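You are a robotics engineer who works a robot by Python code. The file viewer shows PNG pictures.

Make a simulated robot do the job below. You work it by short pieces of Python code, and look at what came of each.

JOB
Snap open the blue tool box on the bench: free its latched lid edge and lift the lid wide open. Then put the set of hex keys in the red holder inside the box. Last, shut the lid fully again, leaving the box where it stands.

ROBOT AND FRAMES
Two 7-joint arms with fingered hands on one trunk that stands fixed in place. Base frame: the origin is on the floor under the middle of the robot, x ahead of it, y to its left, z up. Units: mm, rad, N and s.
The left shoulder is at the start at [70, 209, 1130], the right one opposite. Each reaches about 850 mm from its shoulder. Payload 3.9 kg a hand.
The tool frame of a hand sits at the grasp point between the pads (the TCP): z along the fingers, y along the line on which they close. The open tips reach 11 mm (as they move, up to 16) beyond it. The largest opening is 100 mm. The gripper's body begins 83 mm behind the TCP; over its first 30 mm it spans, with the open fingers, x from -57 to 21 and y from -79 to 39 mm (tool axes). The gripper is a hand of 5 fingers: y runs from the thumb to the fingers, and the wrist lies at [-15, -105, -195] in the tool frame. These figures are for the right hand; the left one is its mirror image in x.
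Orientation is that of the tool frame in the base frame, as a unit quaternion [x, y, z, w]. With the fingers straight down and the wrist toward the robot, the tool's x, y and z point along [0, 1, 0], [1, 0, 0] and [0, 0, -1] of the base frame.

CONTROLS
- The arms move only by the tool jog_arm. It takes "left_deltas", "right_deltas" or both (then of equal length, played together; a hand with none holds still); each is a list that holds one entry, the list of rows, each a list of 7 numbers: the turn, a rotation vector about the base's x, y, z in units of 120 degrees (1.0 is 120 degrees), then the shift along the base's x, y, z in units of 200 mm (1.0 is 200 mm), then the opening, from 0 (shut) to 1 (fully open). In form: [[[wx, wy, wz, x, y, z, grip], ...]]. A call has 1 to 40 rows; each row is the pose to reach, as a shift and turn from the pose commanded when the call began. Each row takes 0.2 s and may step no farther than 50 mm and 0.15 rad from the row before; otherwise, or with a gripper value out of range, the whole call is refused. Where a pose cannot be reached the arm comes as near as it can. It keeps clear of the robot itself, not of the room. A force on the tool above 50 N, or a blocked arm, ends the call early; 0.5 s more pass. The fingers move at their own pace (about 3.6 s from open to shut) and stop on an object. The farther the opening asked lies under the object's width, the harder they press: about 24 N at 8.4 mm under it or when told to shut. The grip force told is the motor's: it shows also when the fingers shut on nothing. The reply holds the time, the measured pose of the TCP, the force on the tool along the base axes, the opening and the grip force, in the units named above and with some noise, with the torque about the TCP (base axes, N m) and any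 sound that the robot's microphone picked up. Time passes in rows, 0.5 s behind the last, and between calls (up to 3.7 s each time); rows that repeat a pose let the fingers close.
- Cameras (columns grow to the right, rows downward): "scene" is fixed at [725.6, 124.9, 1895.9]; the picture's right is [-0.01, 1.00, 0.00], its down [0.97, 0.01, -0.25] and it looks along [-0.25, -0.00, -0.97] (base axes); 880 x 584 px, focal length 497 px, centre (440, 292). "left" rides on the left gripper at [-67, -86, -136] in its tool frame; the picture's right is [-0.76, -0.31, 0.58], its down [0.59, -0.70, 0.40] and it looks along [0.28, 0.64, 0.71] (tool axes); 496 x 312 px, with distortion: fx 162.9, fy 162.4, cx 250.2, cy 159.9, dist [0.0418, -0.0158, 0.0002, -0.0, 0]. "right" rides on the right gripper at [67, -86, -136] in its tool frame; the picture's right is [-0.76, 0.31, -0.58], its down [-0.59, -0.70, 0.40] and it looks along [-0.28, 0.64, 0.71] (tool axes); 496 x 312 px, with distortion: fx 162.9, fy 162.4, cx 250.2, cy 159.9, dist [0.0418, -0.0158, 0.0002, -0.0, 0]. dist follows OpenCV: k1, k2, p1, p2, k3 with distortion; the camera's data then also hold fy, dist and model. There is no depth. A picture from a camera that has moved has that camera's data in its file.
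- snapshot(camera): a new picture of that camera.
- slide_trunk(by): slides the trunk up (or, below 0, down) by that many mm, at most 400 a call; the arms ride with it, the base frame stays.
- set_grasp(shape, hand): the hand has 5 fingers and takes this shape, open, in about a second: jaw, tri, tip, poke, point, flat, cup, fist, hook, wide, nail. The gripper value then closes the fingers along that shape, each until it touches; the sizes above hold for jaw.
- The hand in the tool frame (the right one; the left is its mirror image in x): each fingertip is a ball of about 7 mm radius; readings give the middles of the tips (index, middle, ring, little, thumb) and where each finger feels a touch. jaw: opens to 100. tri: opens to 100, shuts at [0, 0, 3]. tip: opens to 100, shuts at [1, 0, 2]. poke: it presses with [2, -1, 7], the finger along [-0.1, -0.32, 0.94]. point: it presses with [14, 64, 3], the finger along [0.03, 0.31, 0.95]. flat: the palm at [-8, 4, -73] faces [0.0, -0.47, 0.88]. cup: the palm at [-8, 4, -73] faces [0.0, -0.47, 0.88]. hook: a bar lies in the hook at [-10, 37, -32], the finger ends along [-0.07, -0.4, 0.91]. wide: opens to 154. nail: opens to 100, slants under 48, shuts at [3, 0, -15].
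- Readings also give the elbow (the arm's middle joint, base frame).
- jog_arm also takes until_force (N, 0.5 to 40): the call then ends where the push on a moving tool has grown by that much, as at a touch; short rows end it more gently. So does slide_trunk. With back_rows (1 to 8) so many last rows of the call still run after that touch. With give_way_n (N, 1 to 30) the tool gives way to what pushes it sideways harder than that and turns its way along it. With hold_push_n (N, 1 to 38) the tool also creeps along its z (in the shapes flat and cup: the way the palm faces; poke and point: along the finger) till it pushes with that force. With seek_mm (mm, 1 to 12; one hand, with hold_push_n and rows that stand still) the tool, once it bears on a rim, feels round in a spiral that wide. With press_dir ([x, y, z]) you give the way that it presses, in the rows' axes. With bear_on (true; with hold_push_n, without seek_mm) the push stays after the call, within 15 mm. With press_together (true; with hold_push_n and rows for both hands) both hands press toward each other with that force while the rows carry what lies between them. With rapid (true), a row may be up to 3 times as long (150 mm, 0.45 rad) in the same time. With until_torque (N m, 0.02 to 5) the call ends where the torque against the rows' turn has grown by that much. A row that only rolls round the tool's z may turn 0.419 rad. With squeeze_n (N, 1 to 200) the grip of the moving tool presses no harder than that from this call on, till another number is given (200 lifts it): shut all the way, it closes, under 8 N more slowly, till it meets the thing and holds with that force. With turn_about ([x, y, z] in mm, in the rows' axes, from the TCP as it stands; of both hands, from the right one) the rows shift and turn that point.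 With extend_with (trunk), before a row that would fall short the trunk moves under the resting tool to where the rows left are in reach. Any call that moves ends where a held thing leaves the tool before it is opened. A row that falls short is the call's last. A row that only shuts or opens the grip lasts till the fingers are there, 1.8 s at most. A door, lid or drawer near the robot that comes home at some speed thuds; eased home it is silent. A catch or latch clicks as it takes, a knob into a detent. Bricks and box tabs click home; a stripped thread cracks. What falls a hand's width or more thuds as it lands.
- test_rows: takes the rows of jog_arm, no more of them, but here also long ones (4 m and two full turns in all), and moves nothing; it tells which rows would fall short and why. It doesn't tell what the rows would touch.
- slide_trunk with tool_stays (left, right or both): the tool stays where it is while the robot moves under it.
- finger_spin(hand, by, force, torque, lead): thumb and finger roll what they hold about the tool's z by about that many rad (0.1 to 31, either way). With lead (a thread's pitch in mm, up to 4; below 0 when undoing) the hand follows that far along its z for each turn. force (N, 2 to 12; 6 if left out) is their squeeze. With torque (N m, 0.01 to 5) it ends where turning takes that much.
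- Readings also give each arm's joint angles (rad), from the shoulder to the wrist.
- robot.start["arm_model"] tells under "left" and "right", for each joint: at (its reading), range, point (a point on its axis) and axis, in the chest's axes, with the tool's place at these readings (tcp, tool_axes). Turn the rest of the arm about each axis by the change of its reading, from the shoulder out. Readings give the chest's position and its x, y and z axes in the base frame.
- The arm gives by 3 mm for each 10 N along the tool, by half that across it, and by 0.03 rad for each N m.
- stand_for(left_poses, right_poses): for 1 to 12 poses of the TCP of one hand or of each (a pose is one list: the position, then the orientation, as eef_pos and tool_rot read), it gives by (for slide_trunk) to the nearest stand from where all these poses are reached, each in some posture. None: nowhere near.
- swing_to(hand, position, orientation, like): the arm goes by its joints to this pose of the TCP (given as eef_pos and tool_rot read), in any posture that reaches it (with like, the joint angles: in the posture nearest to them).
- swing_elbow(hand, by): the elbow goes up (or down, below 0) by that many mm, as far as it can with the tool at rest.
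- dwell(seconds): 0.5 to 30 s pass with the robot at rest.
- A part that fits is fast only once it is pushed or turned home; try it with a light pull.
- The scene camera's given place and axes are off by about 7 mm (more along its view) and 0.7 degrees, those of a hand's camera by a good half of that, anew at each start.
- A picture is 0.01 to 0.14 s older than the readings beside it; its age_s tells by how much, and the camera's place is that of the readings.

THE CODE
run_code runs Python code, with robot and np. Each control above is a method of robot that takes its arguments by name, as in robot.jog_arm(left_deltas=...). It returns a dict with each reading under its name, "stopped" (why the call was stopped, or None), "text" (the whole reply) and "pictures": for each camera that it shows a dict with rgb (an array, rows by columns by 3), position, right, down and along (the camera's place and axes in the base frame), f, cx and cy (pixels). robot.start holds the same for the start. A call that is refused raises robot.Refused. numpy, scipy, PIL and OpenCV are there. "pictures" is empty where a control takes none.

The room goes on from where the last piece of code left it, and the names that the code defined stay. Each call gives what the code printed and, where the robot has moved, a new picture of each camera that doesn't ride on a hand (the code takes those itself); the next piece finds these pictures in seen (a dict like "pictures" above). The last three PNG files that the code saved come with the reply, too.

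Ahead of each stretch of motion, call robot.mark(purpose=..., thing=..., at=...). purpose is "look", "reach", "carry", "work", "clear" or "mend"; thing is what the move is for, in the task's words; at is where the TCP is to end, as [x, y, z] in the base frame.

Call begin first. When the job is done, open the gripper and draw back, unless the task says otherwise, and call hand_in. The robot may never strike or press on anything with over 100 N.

Request:
begin()

```text
The code runs in /workdir/runs/start0.
clock: 0.0
left_eef_pos: [442.2, 349.7, 1301.5]
left_tool_rot: [0.584, 0.812, 0.001, 0.0]
left_contact_force: [0.0, 0.0, 0.2]
left_moment: [0.03, -0.02, -0.03]
left_width: 100.0
left_finger_force: 0.0
left_shape: jaw
left_fingertips: [[-5.7, 55.6, 0.4], [10.9, 57.1, 4.5], [27.8, 58.5, -0.5], [43.1, 52.9, -20.9], [0.3, -57.8, 3.0]]
left_joint angles: [2.96, 1.105, 1.005, 1.646, -0.634, -2.208, 1.48]
left_elbow: [112.6, 458.1, 1277.4]
right_eef_pos: [366.6, -0.1, 1268.8]
right_tool_rot: [0.583, 0.813, 0.001, 0.001]
right_contact_force: [-1.3, -0.4, -0.5]
right_moment: [0.03, -0.01, 0.01]
right_width: 99.8
right_finger_force: 0.0
right_shape: jaw
right_fingertips: [[6.1, 55.2, 0.6], [-11.3, 57.3, 3.8], [-27.8, 57.4, 0.1], [-43.4, 53.2, -21.2], [0.0, -57.8, 3.1]]
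right_joint angles: [2.96, 0.576, 1.18, 1.868, -0.41, -1.546, 1.307]
right_elbow: [126.5, -343.4, 1380.4]
trunk travel left (down, up): [-772.0, 68.0]
chest position: [0.9, -0.0, 1129.8]
chest axes: [[1.0, 0.0, 0.0], [0.0, 1.0, 0.0], [0.0, 0.0, 1.0]]
at 0 s; pictures: scene
```

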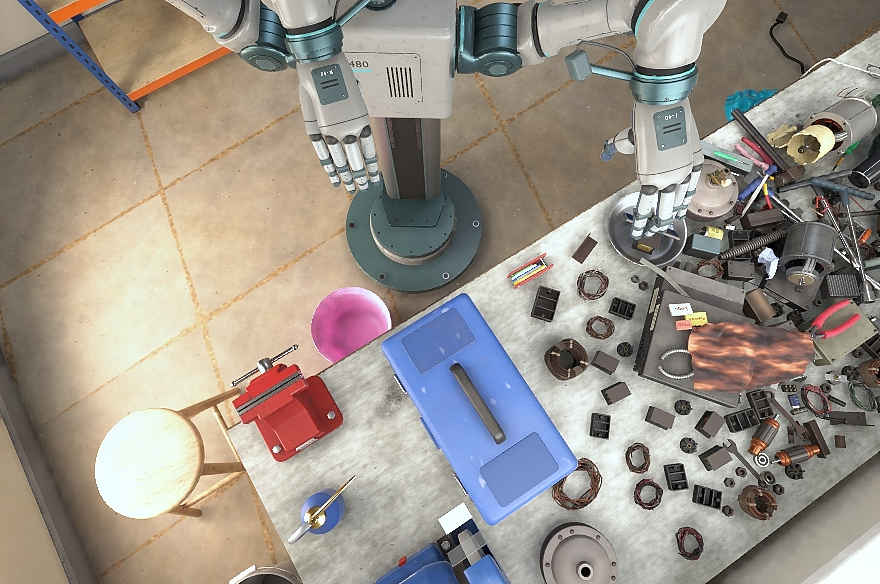

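```python
from PIL import Image
import cv2
from scipy.spatial.transform import Rotation as Rot
print(robot.start.keys())
sc=robot.start['pictures']['scene']
print({k:v for k,v in sc.items() if k!='rgb'})
def crop(p,x0,y0,x1,y1,s,name):
    im=Image.fromarray(p['rgb']).crop((x0,y0,x1,y1)); im=im.resize((int(im.width*s),int(im.height*s)),Image.LANCZOS); im.save(name)
crop(sc,360,230,620,550,4,'a.png')
l=robot.snapshot(camera='left'); r=robot.snapshot(camera='right')
print(l['text'])
crop(l['pictures']['left'],0,0,496,312,2.5,'l.png');crop(r['pictures']['right'],0,0,496,312,2.5,'r.png')
print(robot.start['arm_model'])
```

```text
dict_keys(['stopped', 'text', 'clock', 'left_eef_pos', 'left_tool_rot', 'left_contact_force', 'left_moment', 'left_width', 'left_finger_force', 'left_shape', 'left_fingertips', 'left_joint angles', 'left_elbow', 'right_eef_pos', 'right_tool_rot', 'right_contact_force', 'right_moment', 'right_width', 'right_finger_force', 'right_shape', 'right_fingertips', 'right_joint angles', 'right_elbow', 'trunk travel left (down, up)', 'chest position', 'chest axes', 'pictures', 'arm_model'])
{'position': array([ 725.6,  124.9, 1895.9]), 'right': array([-0.013 ,  0.9999,  0.    ]), 'down': array([ 0.9693,  0.0126, -0.2456]), 'along': array([-0.2456, -0.0032, -0.9694]), 'f': 497.0, 'cx': 440.0, 'cy': 292.0, 'age_s': 0.125}
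taken
{'left': {'at': [2.96008, 1.10462, 1.00496, 1.64619, -0.63425, -2.20837, 1.48091], 'range': [[-1.15192, 2.96706], [-0.40143, 2.56563], [-2.56563, 2.56563], [0.03491, 2.51327], [-2.86234, 2.86234], [-2.86234, 2.86234], [-3.00197, 3.00197]], 'point': [[70.0, 139.5, 0.0], [70.0, 208.7, 0.0], [77.0, 285.9, 38.2], [113.1, 454.8, 146.5], [187.6, 432.4, 226.8], [337.7, 330.3, 366.5], [369.2, 340.8, 322.6]], 'axis': [[0.0, -1.0, 0.0], [-0.9836, 0.0, 0.1805], [-0.0812, -0.8933, -0.4421], [0.7438, 0.241, -0.6234], [-0.6554, 0.4457, -0.6097], [-0.9138, -0.3876, -0.1213], [-0.5723, -0.1907, 0.7976]], 'slides': [False, False, False, False, False, False, False], 'tcp': [442.6, 349.4, 171.7], 'tool_axes': [[-0.317, 0.9484, -0.0008], [0.9484, 0.317, 0.0018], [0.0019, -0.0002, -1.0]]}, 'right': {'at': [2.96008, 0.57561, 1.17967, 1.86663, -0.40928, -1.54654, 1.3069], 'range': [[-1.15192, 2.96706], [-0.40143, 2.56563], [-2.56563, 2.56563], [0.03491, 2.51327], [-2.86234, 2.86234], [-2.86234, 2.86234], [-3.00197, 3.00197]], 'point': [[70.0, -139.5, 0.0], [70.0, -208.7, 0.0], [83.1, -255.8, 71.3], [127.4, -342.6, 250.4], [179.0, -254.2, 295.5], [271.0, -48.0, 333.8], [302.3, -37.4, 289.9]], 'axis': [[0.0, -1.0, 0.0], [0.9836, 0.0, -0.1805], [0.1514, -0.5444, 0.8251], [-0.8719, 0.3197, 0.371], [0.4014, 0.9005, 0.1671], [0.9901, 0.0949, 0.1037], [0.5704, 0.1919, -0.7986]], 'slides': [False, False, False, False, False, False, False], 'tcp': [365.9, -0.2, 138.8], 'tool_axes': [[-0.319, 0.9478, -0.0001], [0.9478, 0.319, 0.0], [0.0, 0.0, -1.0]]}}
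at 0 s; pictures: a.png, l.png, r.png
```

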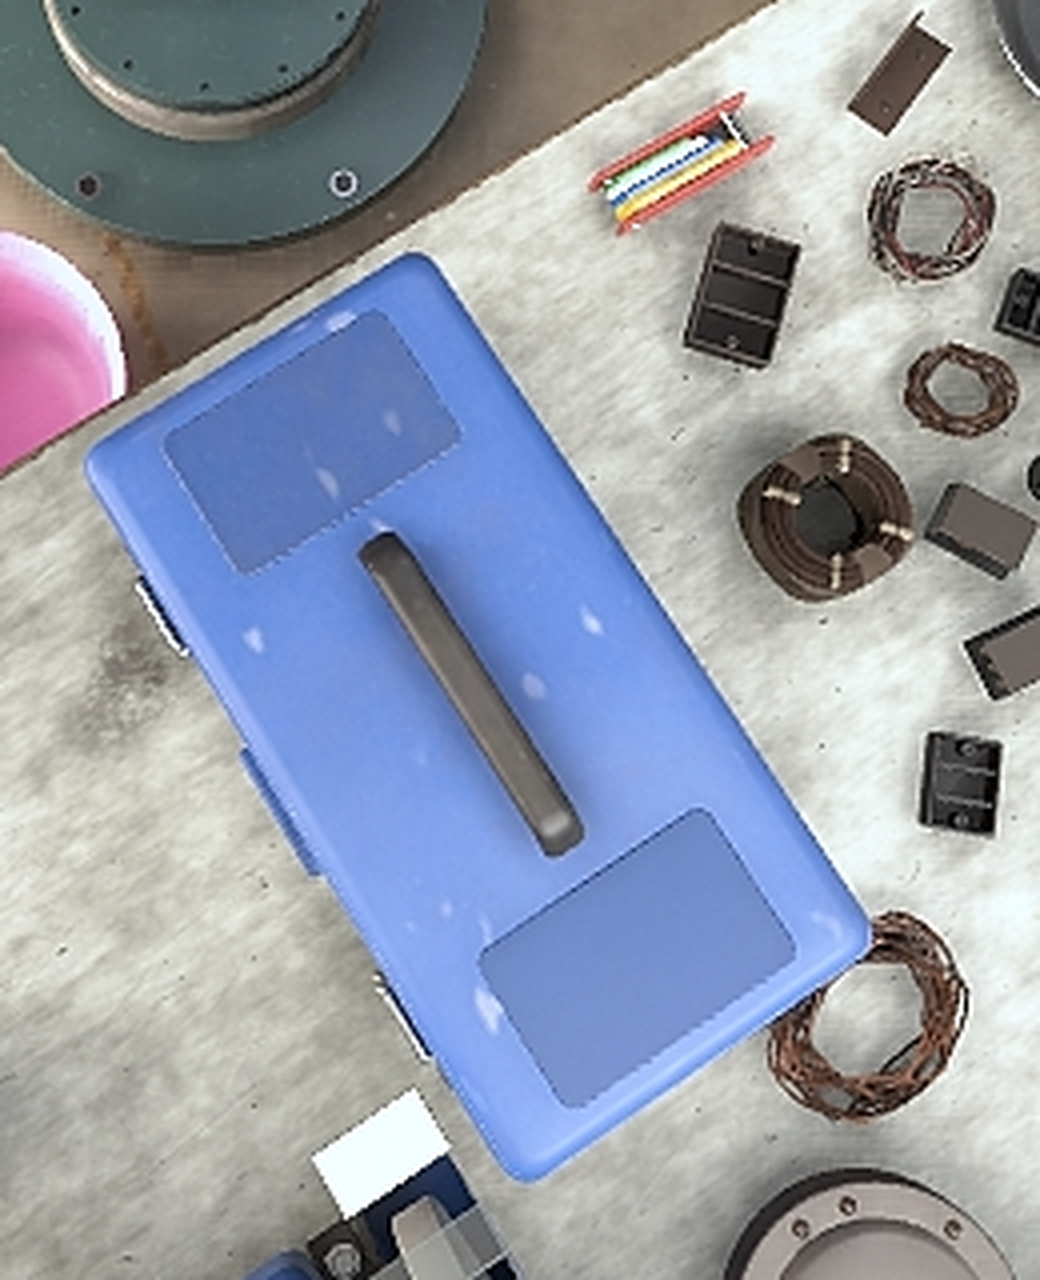

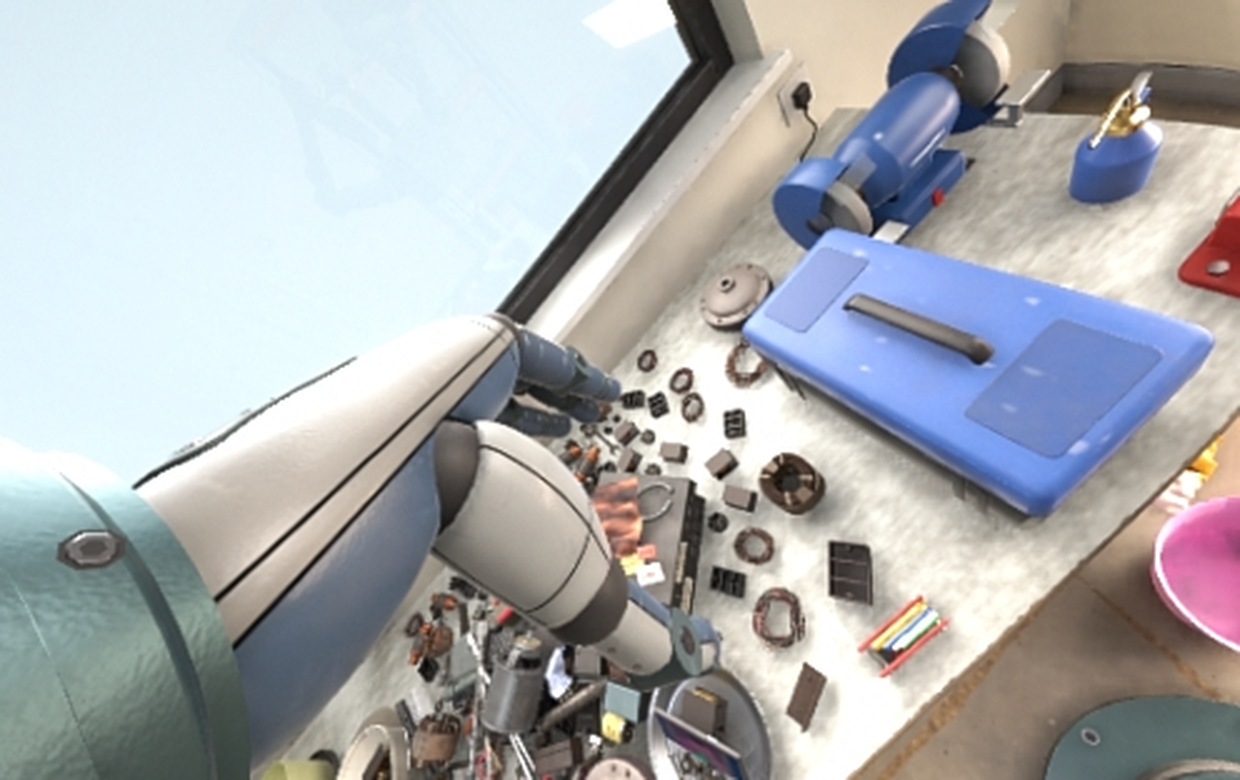

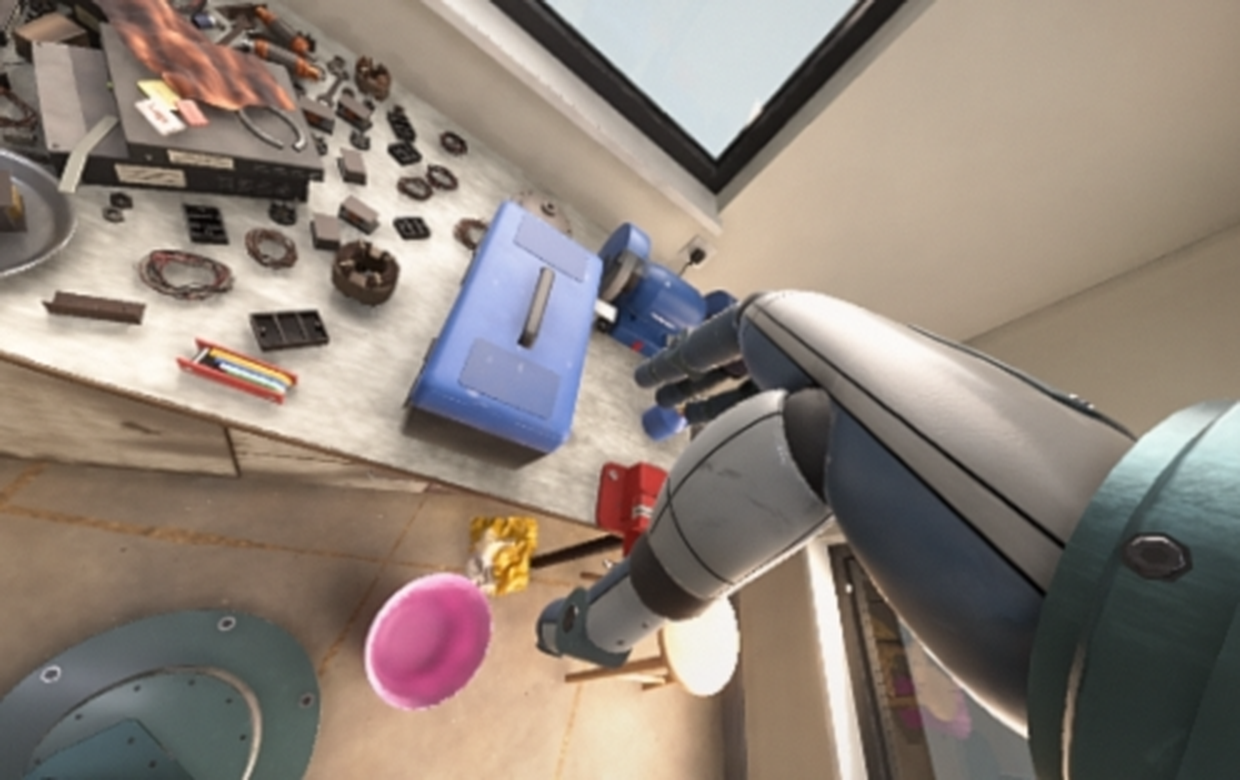

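```python
L0=l['pictures']['left'];R0=r['pictures']['right'];S0=sc
print({k:v for k,v in L0.items() if k!='rgb'})
print({k:v for k,v in R0.items() if k!='rgb'})
def Kd(p):
    K=np.array([[p['f'],0,p['cx']],[0,p.get('fy',p['f']),p['cy']],[0,0,1.]]); d=np.array(p.get('dist',[0,0,0,0,0]),float); return K,d
def ray(p,u,v):
    K,d=Kd(p); x=cv2.undistortPointsIter(np.array([[[u,v]]],float),K,d,None,None,(3,100,1e-9))[0,0]
    w=x[0]*np.array(p['right'])+x[1]*np.array(p['down'])+np.array(p['along']); return np.array(p['position'],float),w/np.linalg.norm(w)
def proj(p,X):
    K,d=Kd(p); X=np.atleast_2d(np.array(X,float))-np.array(p['position']); M=np.array([p['right'],p['down'],p['along']])
    return cv2.projectPoints(X@M.T,np.zeros(3),np.zeros(3),K,d)[0][:,0]
def tri(obs):
    A=np.zeros((3,3));b=np.zeros(3);rs=[]
    for p,u,v in obs:
        o,w=ray(p,u,v);P=np.eye(3)-np.outer(w,w);A+=P;b+=P@o;rs.append((o,P))
    X=np.linalg.solve(A,b);return X.round(1),[round(float(np.linalg.norm(P@(X-o))),1) for o,P in rs]
def onz(p,u,v,z):
    o,w=ray(p,u,v);return (o+w*(z-o[2])/w[2]).round(1)
from PIL import ImageDraw
def zoom(p,x0,y0,x1,y1,s,name,pts=None,step=10,gamma=1):
    a=p['rgb']
    if gamma!=1: a=(255*(a/255.)**gamma).astype(np.uint8)
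    im=Image.fromarray(a).crop((x0,y0,x1,y1)); im=im.resize((int(im.width*s),int(im.height*s)),Image.BICUBIC); d=ImageDraw.Draw(im)
    for x in range((x0//step+1)*step,x1,step):
        X=(x-x0+.5)*s; d.line([(X,0),(X,8)],fill='red'); d.text((X+2,8),str(x),fill='red')
    for y in range((y0//step+1)*step,y1,step):
        Y=(y-y0+.5)*s; d.line([(0,Y),(8,Y)],fill='red'); d.text((10,Y-4),str(y),fill='red')
    if pts is not None:
        for u,v in proj(p,pts):
            X=(u-x0+.5)*s;Y=(v-y0+.5)*s; d.ellipse([X-2,Y-2,X+2,Y+2],fill='lime')
    im.save(name)
zoom(L0,285,80,495,280,5,'l.png');zoom(R0,60,70,260,200,6,'r.png');zoom(S0,375,350,495,510,7,'a.png')
```

```text
{'position': array([ 381. ,  258. , 1438.1]), 'right': array([-0.0499, -0.8153, -0.5769]), 'down': array([-0.8532,  0.3352, -0.3998]), 'along': array([ 0.5193,  0.4722, -0.7123]), 'f': 162.9, 'cx': 250.2, 'cy': 159.9, 'fy': 162.4, 'dist': array([ 0.0418, -0.0158,  0.0002, -0.    ,  0.    ]), 'model': 'radial', 'age_s': 0.03}
{'position': array([ 264.2,   35.2, 1405.7]), 'right': array([ 0.5326, -0.6197,  0.5764]), 'down': array([-0.4788, -0.7823, -0.3984]), 'along': array([ 0.6979, -0.0639, -0.7134]), 'f': 162.9, 'cx': 250.2, 'cy': 159.9, 'fy': 162.4, 'dist': array([ 0.0418, -0.0158,  0.0002, -0.    ,  0.    ]), 'model': 'radial', 'age_s': 0.04}
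at 0 s; pictures: l.png, r.png, a.png
```

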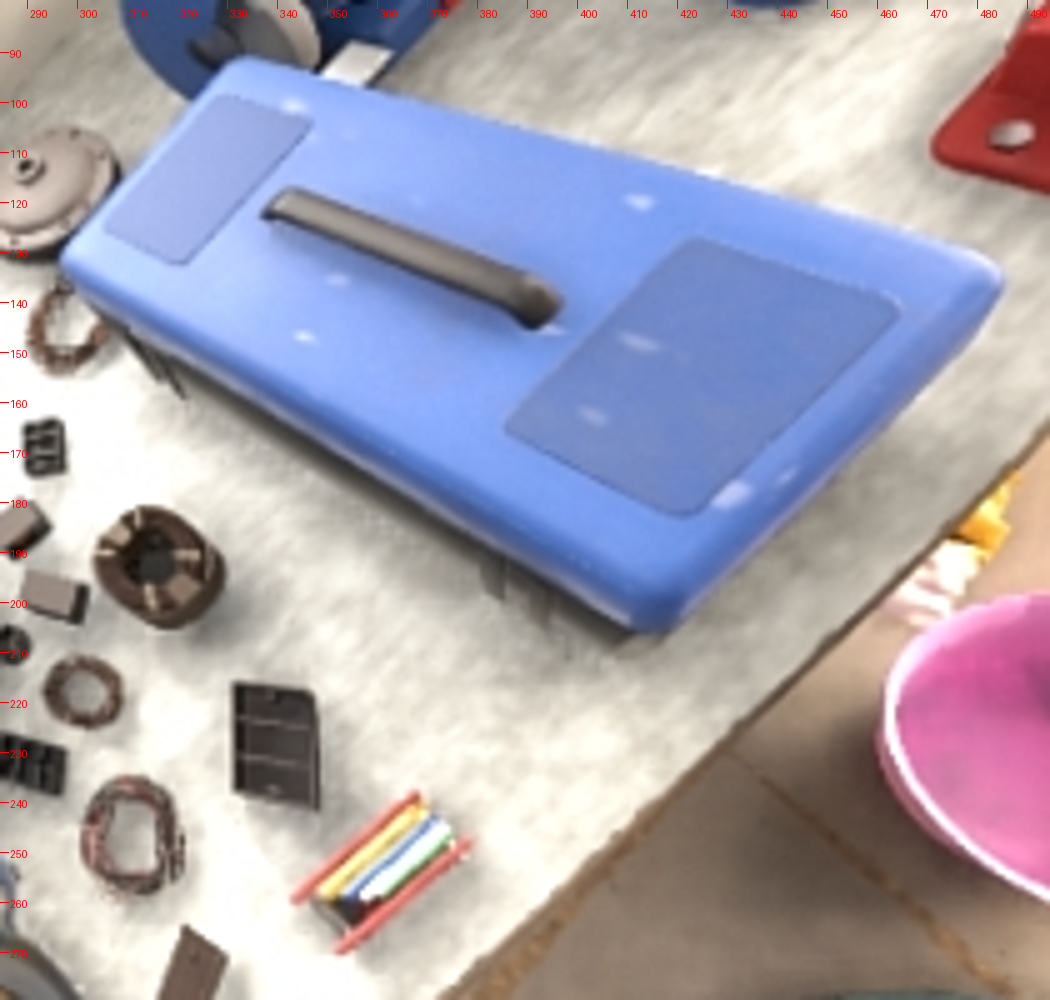

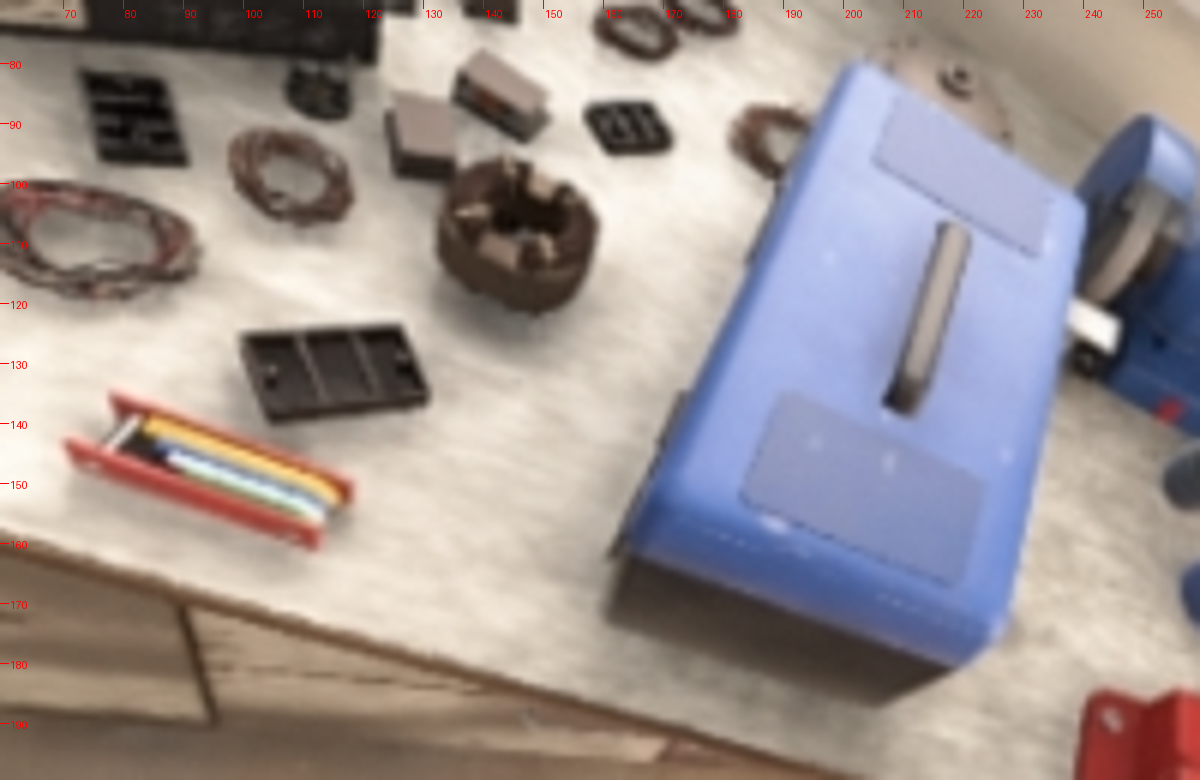

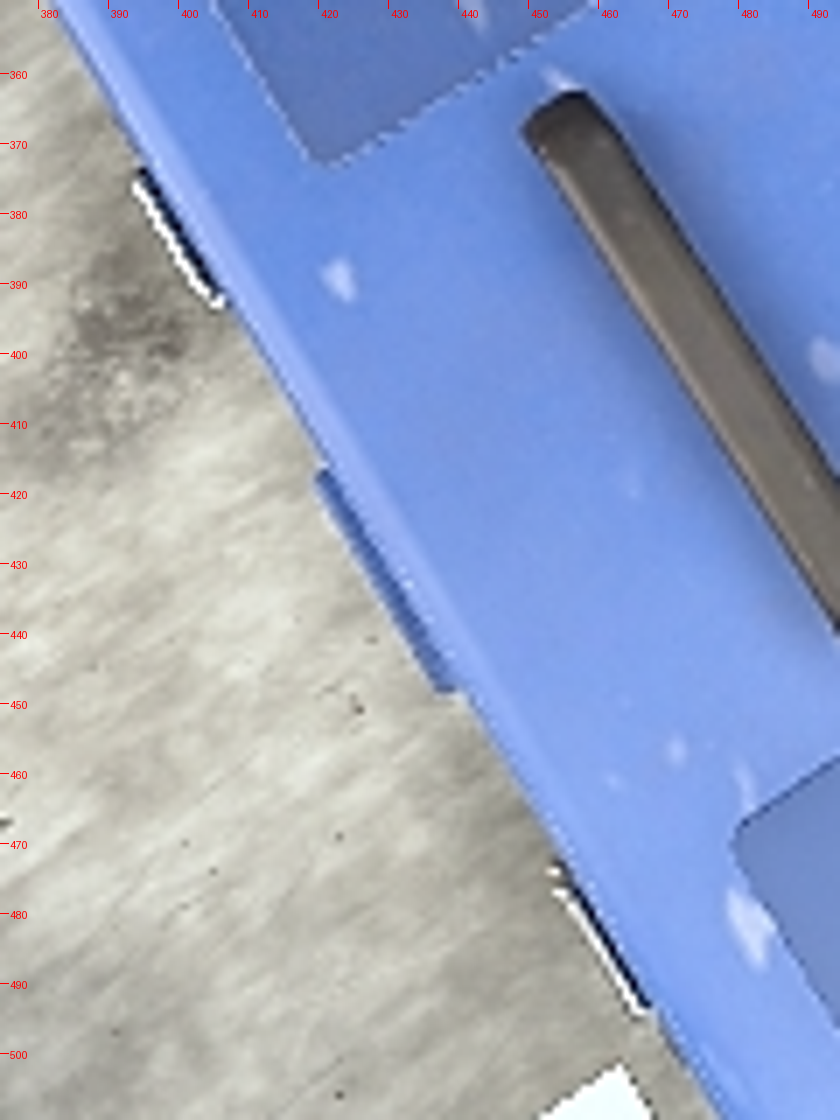

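```python
def s_(x,y): return (S0,360+x/4-.5,230+y/4-.5)
def l_(x,y): return (L0,285+x/5-.5,80+y/5-.5)
def r_(x,y): return (R0,60+x/6-.5,70+y/6-.5)
F={'spotA':[s_(254,638),l_(640,202),r_(1006,455)],
'spotB':[s_(328,482),l_(640,343),r_(888,461)],
'spotC':[s_(392,421),l_(594,415),r_(816,441)],
'spotD':[s_(592,621),l_(305,336),r_(828,257)],
'spotE':[s_(340,320),l_(733,493),r_(775,524)],
'spotF':[s_(489,1008),l_(293,105),r_(1047,243)],
'p1':[s_(245,577),l_(688,237),r_(985,487)],
'p2':[s_(464,440),l_(503,430),r_(787,391)],
'p3':[s_(160,440),l_(905,302),r_(953,586)],
'p4':[s_(385,309),l_(687,518),r_(738,492)],
'q1':[s_(478,958),l_(313,120),r_(1034,256)],
'q2':[s_(703,806),l_(181,266),r_(872,160)],
'hex1':[s_(591,187),l_(470,845),r_(316,545)],
'hex2':[s_(619,232),l_(418,795),r_(352,488)],
'hex3':[s_(744,97),l_(337,950),r_(67,445)],
'hex4':[s_(773,141),l_(293,900),r_(112,397)],
'ring1':[s_(932,218),l_(130,835),r_(88,238)],
'ring2':[s_(962,390),l_(83,692),r_(291,177)],
'tray':[s_(743,295),l_(276,745),r_(335,371)],
'tray2':[s_(962,783),l_(44,447),r_(628,127)],
'stator':[s_(828,516),l_(156,560),r_(518,215)],
'hand1':[s_(388,560),l_(535,292),r_(908,380)],
'hand2':[s_(555,828),l_(287,200),r_(954,230)],
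}
for k,v in F.items(): print(k,tri(v), tri(v[1:])[0])
```

```text
spotA (array([670.8,  91. , 939.9]), [2.4, 4.2, 2.1]) [661.8  91.7 950.9]
spotB (array([596.3, 124.4, 942.7]), [3.2, 4.9, 2.0]) [588.1 124.1 954.9]
spotC (array([566.8, 154. , 944. ]), [3.6, 4.8, 1.4]) [560.2 152.5 954.7]
spotD (array([660.6, 249.6, 938. ]), [3.5, 5.5, 2.3]) [649.4 245.4 952.5]
spotE (array([517.4, 127.5, 943.3]), [4.1, 4.2, 0.9]) [513.2 126.  951.1]
spotF (array([833.9, 201.9, 937.2]), [2.5, 5.2, 4.2]) [814.3 200.1 954.6]
p1 (array([642.9,  84.2, 938.7]), [3.3, 3.3, 1.2]) [638.4  83.4 944.5]
p2 (array([574.5, 187.6, 939.2]), [5.1, 6.5, 2.5]) [566.1 184.4 952.6]
p3 (array([577.8,  44.6, 944.8]), [2.3, 3.6, 2.9]) [571.2  46.5 955.2]
p4 (array([511. , 148.5, 947.5]), [5.7, 6.6, 1.0]) [503.9 146.2 961.1]
q1 (array([812.3, 196.6, 938.7]), [2.6, 5.3, 4.1]) [793.5 194.8 956. ]
q2 (array([744.3, 300.4, 936.4]), [3.2, 6.0, 3.5]) [727.1 293.9 954.9]
hex1 (array([398.1, 274.1, 771.4]), [5.4, 5.9, 1.7]) [395.1 268.7 786.6]
hex2 (array([426.3, 289.9, 780.5]), [5.1, 7.1, 2.2]) [421.1 283.4 802. ]
hex3 (array([346.8, 361. , 784.7]), [7.2, 6.9, 0.7]) [345.5 352.2 800.2]
hex4 (array([373. , 377.2, 784.1]), [7.2, 7.6, 0.7]) [370.4 366.7 803.4]
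ring1 (array([414.4, 473.3, 767.7]), [6.2, 7.5, 1.5]) [410.5 459.1 790. ]
ring2 (array([515.8, 485.5, 766.6]), [5.4, 7.8, 2.6]) [506.8 469.2 793.6]
tray (array([461.9, 360.3, 772. ]), [6.0, 7.6, 1.7]) [455.5 350.2 795. ]
tray2 (array([733.8, 474.4, 764.8]), [3.6, 7.3, 4.6]) [712.5 457.6 796.7]
stator (array([591.7, 396.6, 810.3]), [5.3, 9.1, 6.2]) [574.2 381.6 845.5]
hand1 (array([632.9, 153.2, 957.7]), [4.6, 7.5, 4.6]) [617.2 152.3 978.3]
hand2 (array([753.8, 230.7, 947.2]), [3.7, 7.0, 4.8]) [732.8 226.5 968.6]
at 0 s; pictures: none, as the robot has not moved
```

```python
st=robot.start
def pose(r,h): return np.array(r[h+'_eef_pos'],float),Rot.from_quat(r[h+'_tool_rot'])
def tips(r,h):
    p,R=pose(r,h); return p+R.apply(np.array(r[h+'_fingertips']))
zoom(S0,300,130,400,210,10,'a.png',tips(st,'right'))
zoom(S0,590,130,710,250,8,'b.png',tips(st,'left'))
zoom(R0,200,110,320,280,6,'r.png',tips(st,'right'))
print(proj(S0,tips(st,'right')),proj(S0,tips(st,'left')),proj(S0,[[0,0,0]]))
```

```text
[[369.21210494 185.73569376]
 [357.81899389 191.68131643]
 [345.79689149 193.96112436]
 [330.66867527 187.4820317 ]
 [343.72279034 119.14725777]] [[628.77281684 234.74871617]
 [640.03327288 233.20981585]
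 [654.23893736 228.95256233]
 [670.61841783 215.27796051]
 [598.55503383 157.87504383]] [[411.54415855 233.02899185]]
at 0 s; pictures: a.png, b.png, r.png
```

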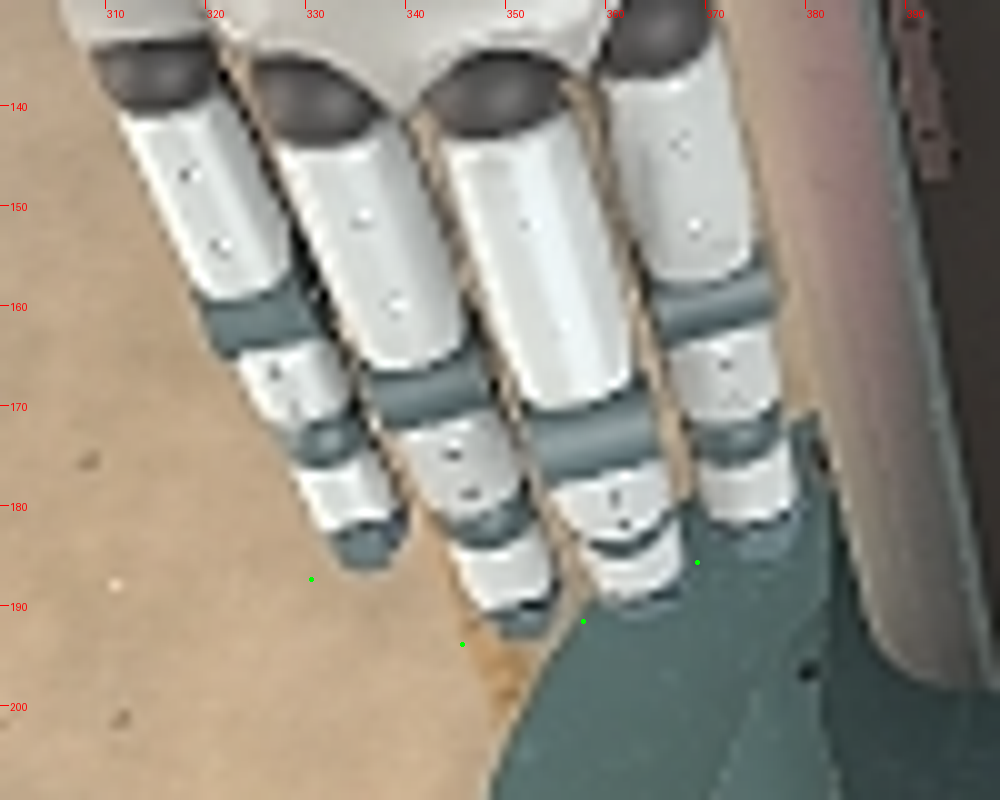

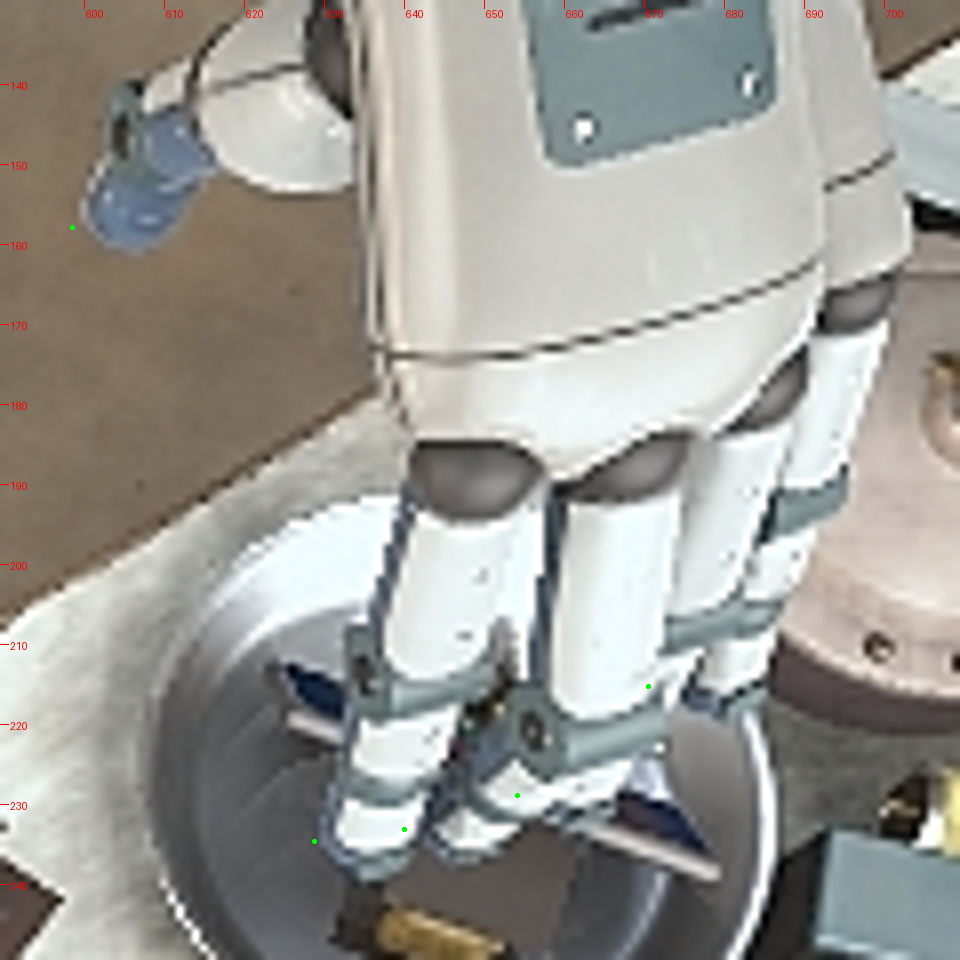

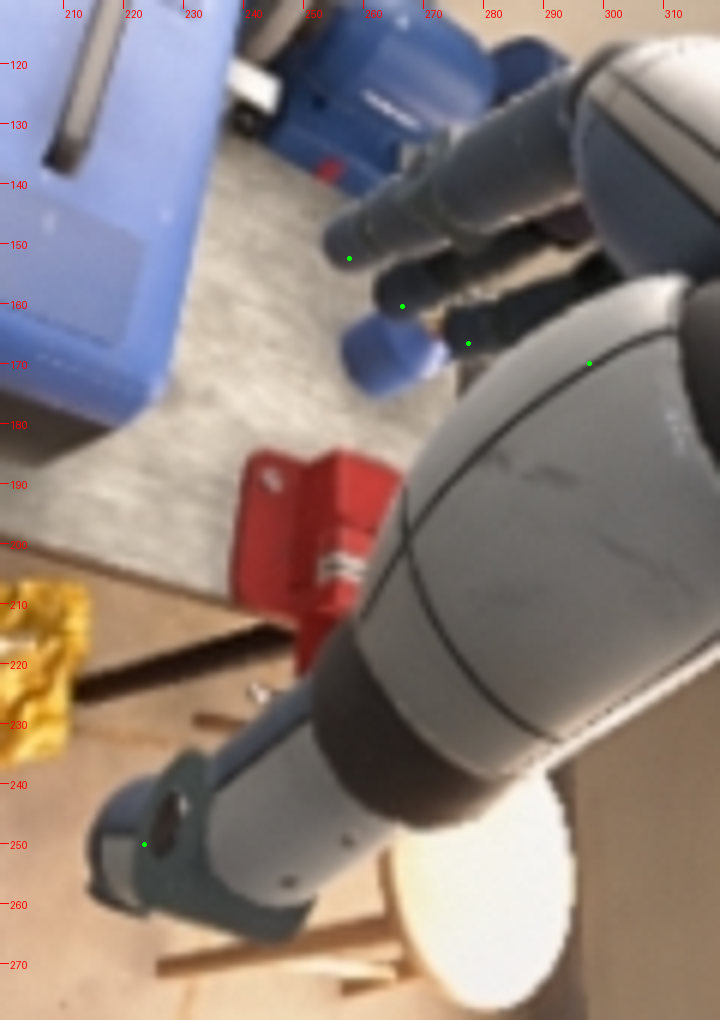

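```python
from scipy.optimize import least_squares
zoom(L0,190,120,300,280,6,'l.png',tips(st,'left'))
S0['cam']='s';L0['cam']='l';R0['cam']='r'
CAL={c:np.zeros(6) for c in 'slr'}
def corr(p,cal=None):
    c=(cal or CAL)[p['cam']]; M=np.array([p['right'],p['down'],p['along']]).T
    M2=M@Rot.from_rotvec(c[3:]).as_matrix(); q=dict(p); q['position']=np.array(p['position'])+M@c[:3]
    q['right'],q['down'],q['along']=M2.T; return q
tr=tips(st,'right');tl=tips(st,'left')
KN=[(S0,374.5,181.5,tr[0],1),(S0,363,187,tr[1],1.5),(S0,351,189.5,tr[2],1),(S0,336,183,tr[3],1),
(S0,635.5,234.5,tl[0],1),(S0,647,232.5,tl[1],1),(S0,678,215,tl[3],1),(S0,605.5,155.5,tl[4],1),(S0,414,230,[0,0,15],2),
(R0,258,149.5,tr[0],1),(R0,266.5,157.5,tr[1],1),(R0,277.5,164,tr[2],1),(R0,223.5,248.5,tr[4],2)]
def BA(F,KN):
    global CAL
    keys=list(F); X0=np.array([tri(F[k])[0] for k in keys])
    def res(x):
        cal={c:x[6*i:6*i+6] for i,c in enumerate('slr')}; X=x[18:].reshape(-1,3); o=[]; cache={}
        def C(p):
            if id(p) not in cache: cache[id(p)]=corr(p,cal)
            return cache[id(p)]
        for k,P in zip(keys,X):
            for p,u,v in F[k]: o+=list((proj(C(p),P)[0]-[u,v])/0.6)
        for p,u,v,P,s in KN: o+=list((proj(C(p),P)[0]-[u,v])/s)
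        o+=list(cal['s']/[5,5,9,.009,.009,.009])+list(cal['l']/[2.5,2.5,4,.005,.005,.005])+list(cal['r']/[2.5,2.5,4,.005,.005,.005])
        return np.array(o)
    s=least_squares(res,np.r_[np.zeros(18),X0.ravel()],x_scale=np.r_[np.tile([1,1,1,.002,.002,.002],3),np.ones(X0.size)],loss='soft_l1',f_scale=2)
    CAL={c:s.x[6*i:6*i+6] for i,c in enumerate('slr')}
    print('rms',np.sqrt(np.mean(s.fun**2)),{c:v.round(4) for c,v in CAL.items()})
    return dict(zip(keys,s.x[18:].reshape(-1,3).round(1)))
P=BA(F,KN)
for k,v in P.items(): print(k,v)
```

```text
rms 0.5482400010480195 {'s': array([-3.1477e+00,  1.5792e+00,  4.1635e+00, -3.0000e-03, -3.7000e-03,
       -1.3200e-02]), 'l': array([-1.6092e+00, -1.2601e+00,  3.2909e+00,  1.5000e-03, -3.1000e-03,
       -2.0000e-04]), 'r': array([-1.0130e-01,  1.9375e+00,  1.2371e+00, -8.2000e-03,  1.4000e-03,
        9.0000e-04])}
spotA [676.9  88.3 928.9]
spotB [601.6 121.5 930.9]
spotC [571.4 151.7 932.7]
spotD [664.6 248.4 930.2]
spotE [521.7 124.8 931. ]
spotF [839.3 200.7 929.6]
p1 [648.5  82.2 928.8]
p2 [578.7 185.9 928.2]
p3 [584.   40.  932.4]
p4 [514.9 145.5 935.2]
q1 [817.8 195.3 931.2]
q2 [748.1 299.5 930.1]
hex1 [399.9 272.7 757.1]
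hex2 [428.4 288.6 765.8]
hex3 [347.9 360.  774.5]
hex4 [374.1 376.2 774.5]
ring1 [415.6 471.3 762.6]
ring2 [517.3 483.8 761.7]
tray [463.9 359.6 761.4]
tray2 [736.  473.6 759.3]
stator [595.1 396.  800.3]
hand1 [638.8 150.1 946. ]
hand2 [759.2 229.4 939.4]
at 0 s; pictures: l.png
```

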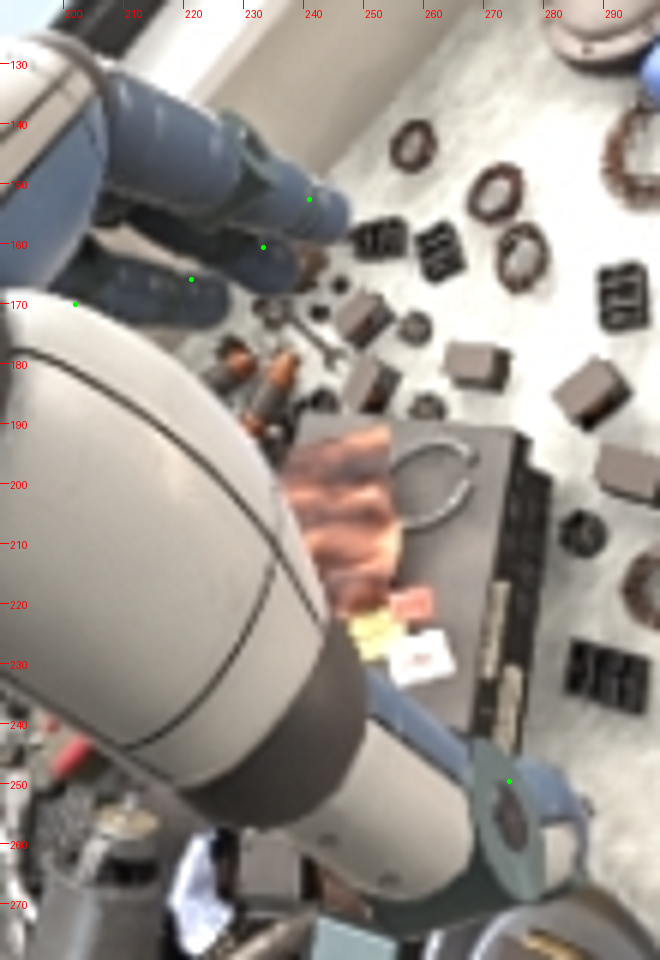

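```python
KN+=[(L0,242.8,155,tl[0],1),(L0,234.5,163.3,tl[1],1),(L0,223,169,tl[2],1),(L0,277,255,tl[4],3)]
P=BA(F,KN)
for k,v in P.items(): print(k,v)
S=corr(S0);Lc=corr(L0);Rc=corr(R0)
def so(x,y,z): return onz(S,*s_(x,y)[1:],z)
for z in (900,):
    print('front',so(88,480,z),so(505,1165,z)); print('back',so(432,262,z),so(868,925,z)); print('near',so(100,440,z),so(400,254,z)); print('far',so(545,1178,z),so(865,958,z))
    print('tab',onz(S,419.5,417.5,z),onz(S,437.5,448.5,z))
    print('latch',onz(S,393.5,375.5,z),onz(S,405,393.5,z),onz(S,453,474,z),onz(S,465.5,494.5,z))
print('bottom',onz(Rc,*r_(605,617)[1:],755),onz(Rc,*r_(878,706)[1:],755))
print('edge',so(0,478,755),so(775,0,755))
for n,u,v,z in [('vise',343,418,760),('vise',318,375,760),('visetop',297,365,900),('oil',322,510,830),('oilspout',355,476,950),('rest',463,503,850),('rest',472,517,850),('rest',438,519,850)]: print(n,onz(S,u,v,z))
zoom(S0,495,240,565,300,14,'a.png')
zoom(S0,200,330,520,584,3.5,'b.png',step=20)
```

```text
rms 0.5428694352312852 {'s': array([-3.3997e+00,  1.2691e+00,  4.1009e+00, -3.5000e-03, -3.4000e-03,
       -1.2800e-02]), 'l': array([-1.4758e+00, -2.7547e+00,  3.0880e+00,  1.2000e-03, -3.5000e-03,
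        1.1000e-03]), 'r': array([-1.7680e-01,  2.0748e+00,  1.3222e+00, -7.2000e-03,  2.3000e-03,
        1.9000e-03])}
spotA [677.1  88.2 930. ]
spotB [601.9 121.5 932. ]
spotC [571.8 151.7 933.8]
spotD [664.9 248.2 931.5]
spotE [522.1 124.8 932.1]
spotF [839.4 200.5 930.8]
p1 [648.7  82.2 929.9]
p2 [579.1 185.8 929.4]
p3 [584.3  40.1 933.5]
p4 [515.3 145.5 936.3]
q1 [817.8 195.1 932.4]
q2 [748.2 299.2 931.4]
hex1 [400.6 272.6 758.6]
hex2 [429.  288.5 767.2]
hex3 [348.7 359.9 775.9]
hex4 [374.9 376.  775.9]
ring1 [416.4 470.9 764.1]
ring2 [518.  483.4 763.3]
tray [464.6 359.3 762.9]
tray2 [736.3 473.1 761. ]
stator [595.6 395.7 801.8]
hand1 [639.1 150.  947.2]
hand2 [759.3 229.2 940.6]
front [599.9   1.  900. ] [910.9 210.6 900. ]
back [483.3 171.4 900. ] [801.2 382.1 900. ]
near [579.6   6.  900. ] [479.5 154.9 900. ]
far [916. 229. 900.] [816.1 380.1 900. ]
tab [729.6  81.7 900. ] [785.9 118.1 900. ]
latch [650.6  27.5 900. ] [684.8  51.7 900. ] [831.1 148.6 900. ] [866.6 172.6 900. ]
bottom [490.4 161.4 755. ] [589.9  10.7 755. ]
edge [581.6 -67.  755. ] [278.3 385.2 755. ]
vise [735.6 -92.6 760. ]
vise [ 643.3 -155.8  760. ]
visetop [ 635.  -164.8  900. ]
oil [ 912.8 -108.   830. ]
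oilspout [833.7 -27.8 950. ]
rest [889.3 170.5 850. ]
rest [914.2 188.4 850. ]
rest [919.5 122.5 850. ]
at 0 s; pictures: a.png, b.png
```

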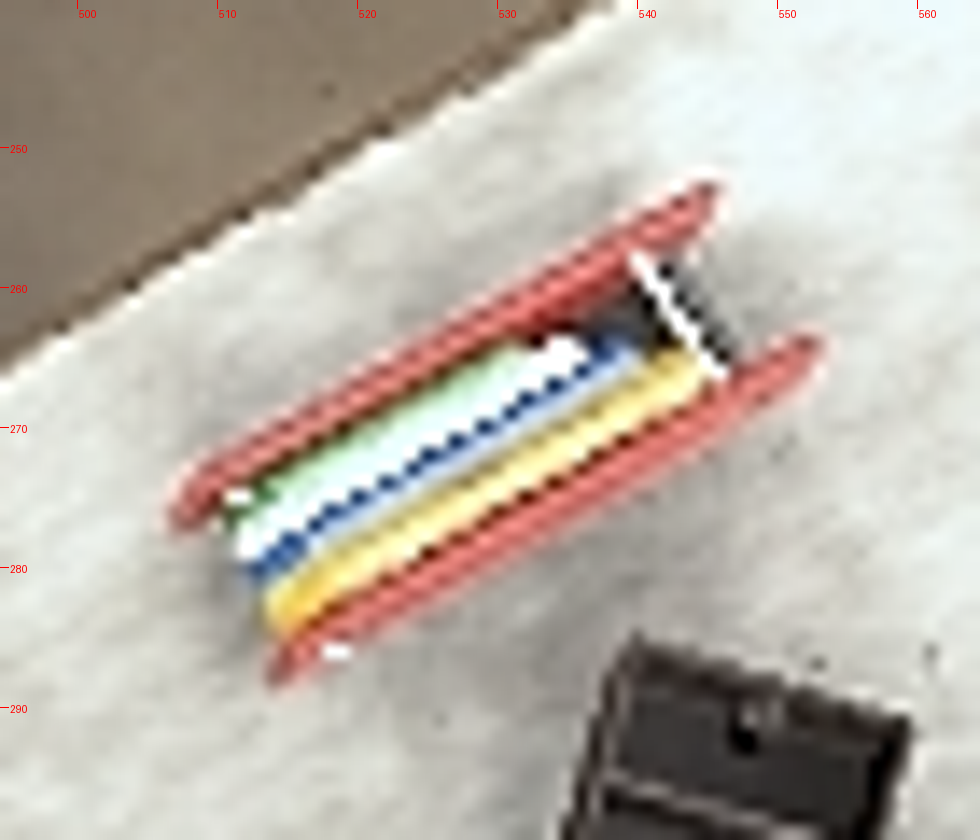

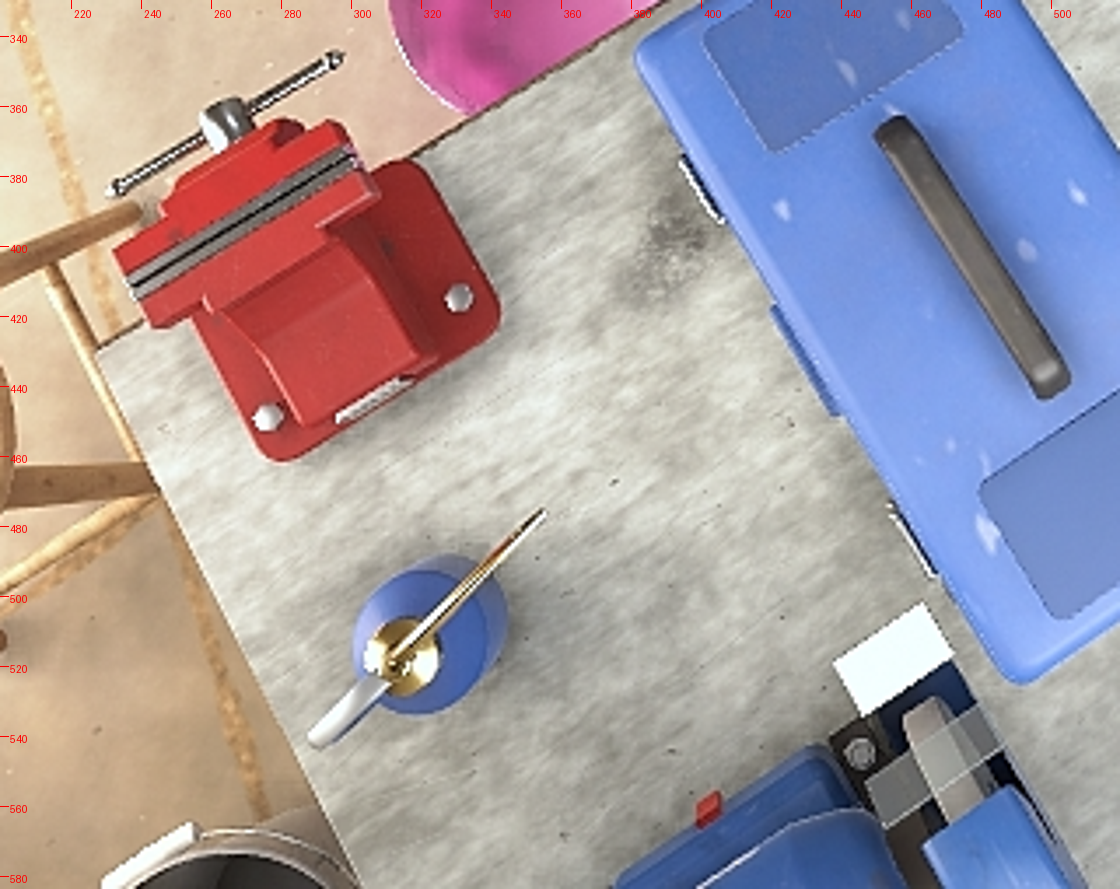

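```python
zoom(L0,400,15,496,130,9,'l.png');zoom(R0,150,120,280,230,8,'r.png',gamma=0.6)
```

```text
at 0 s; pictures: l.png, r.png
```

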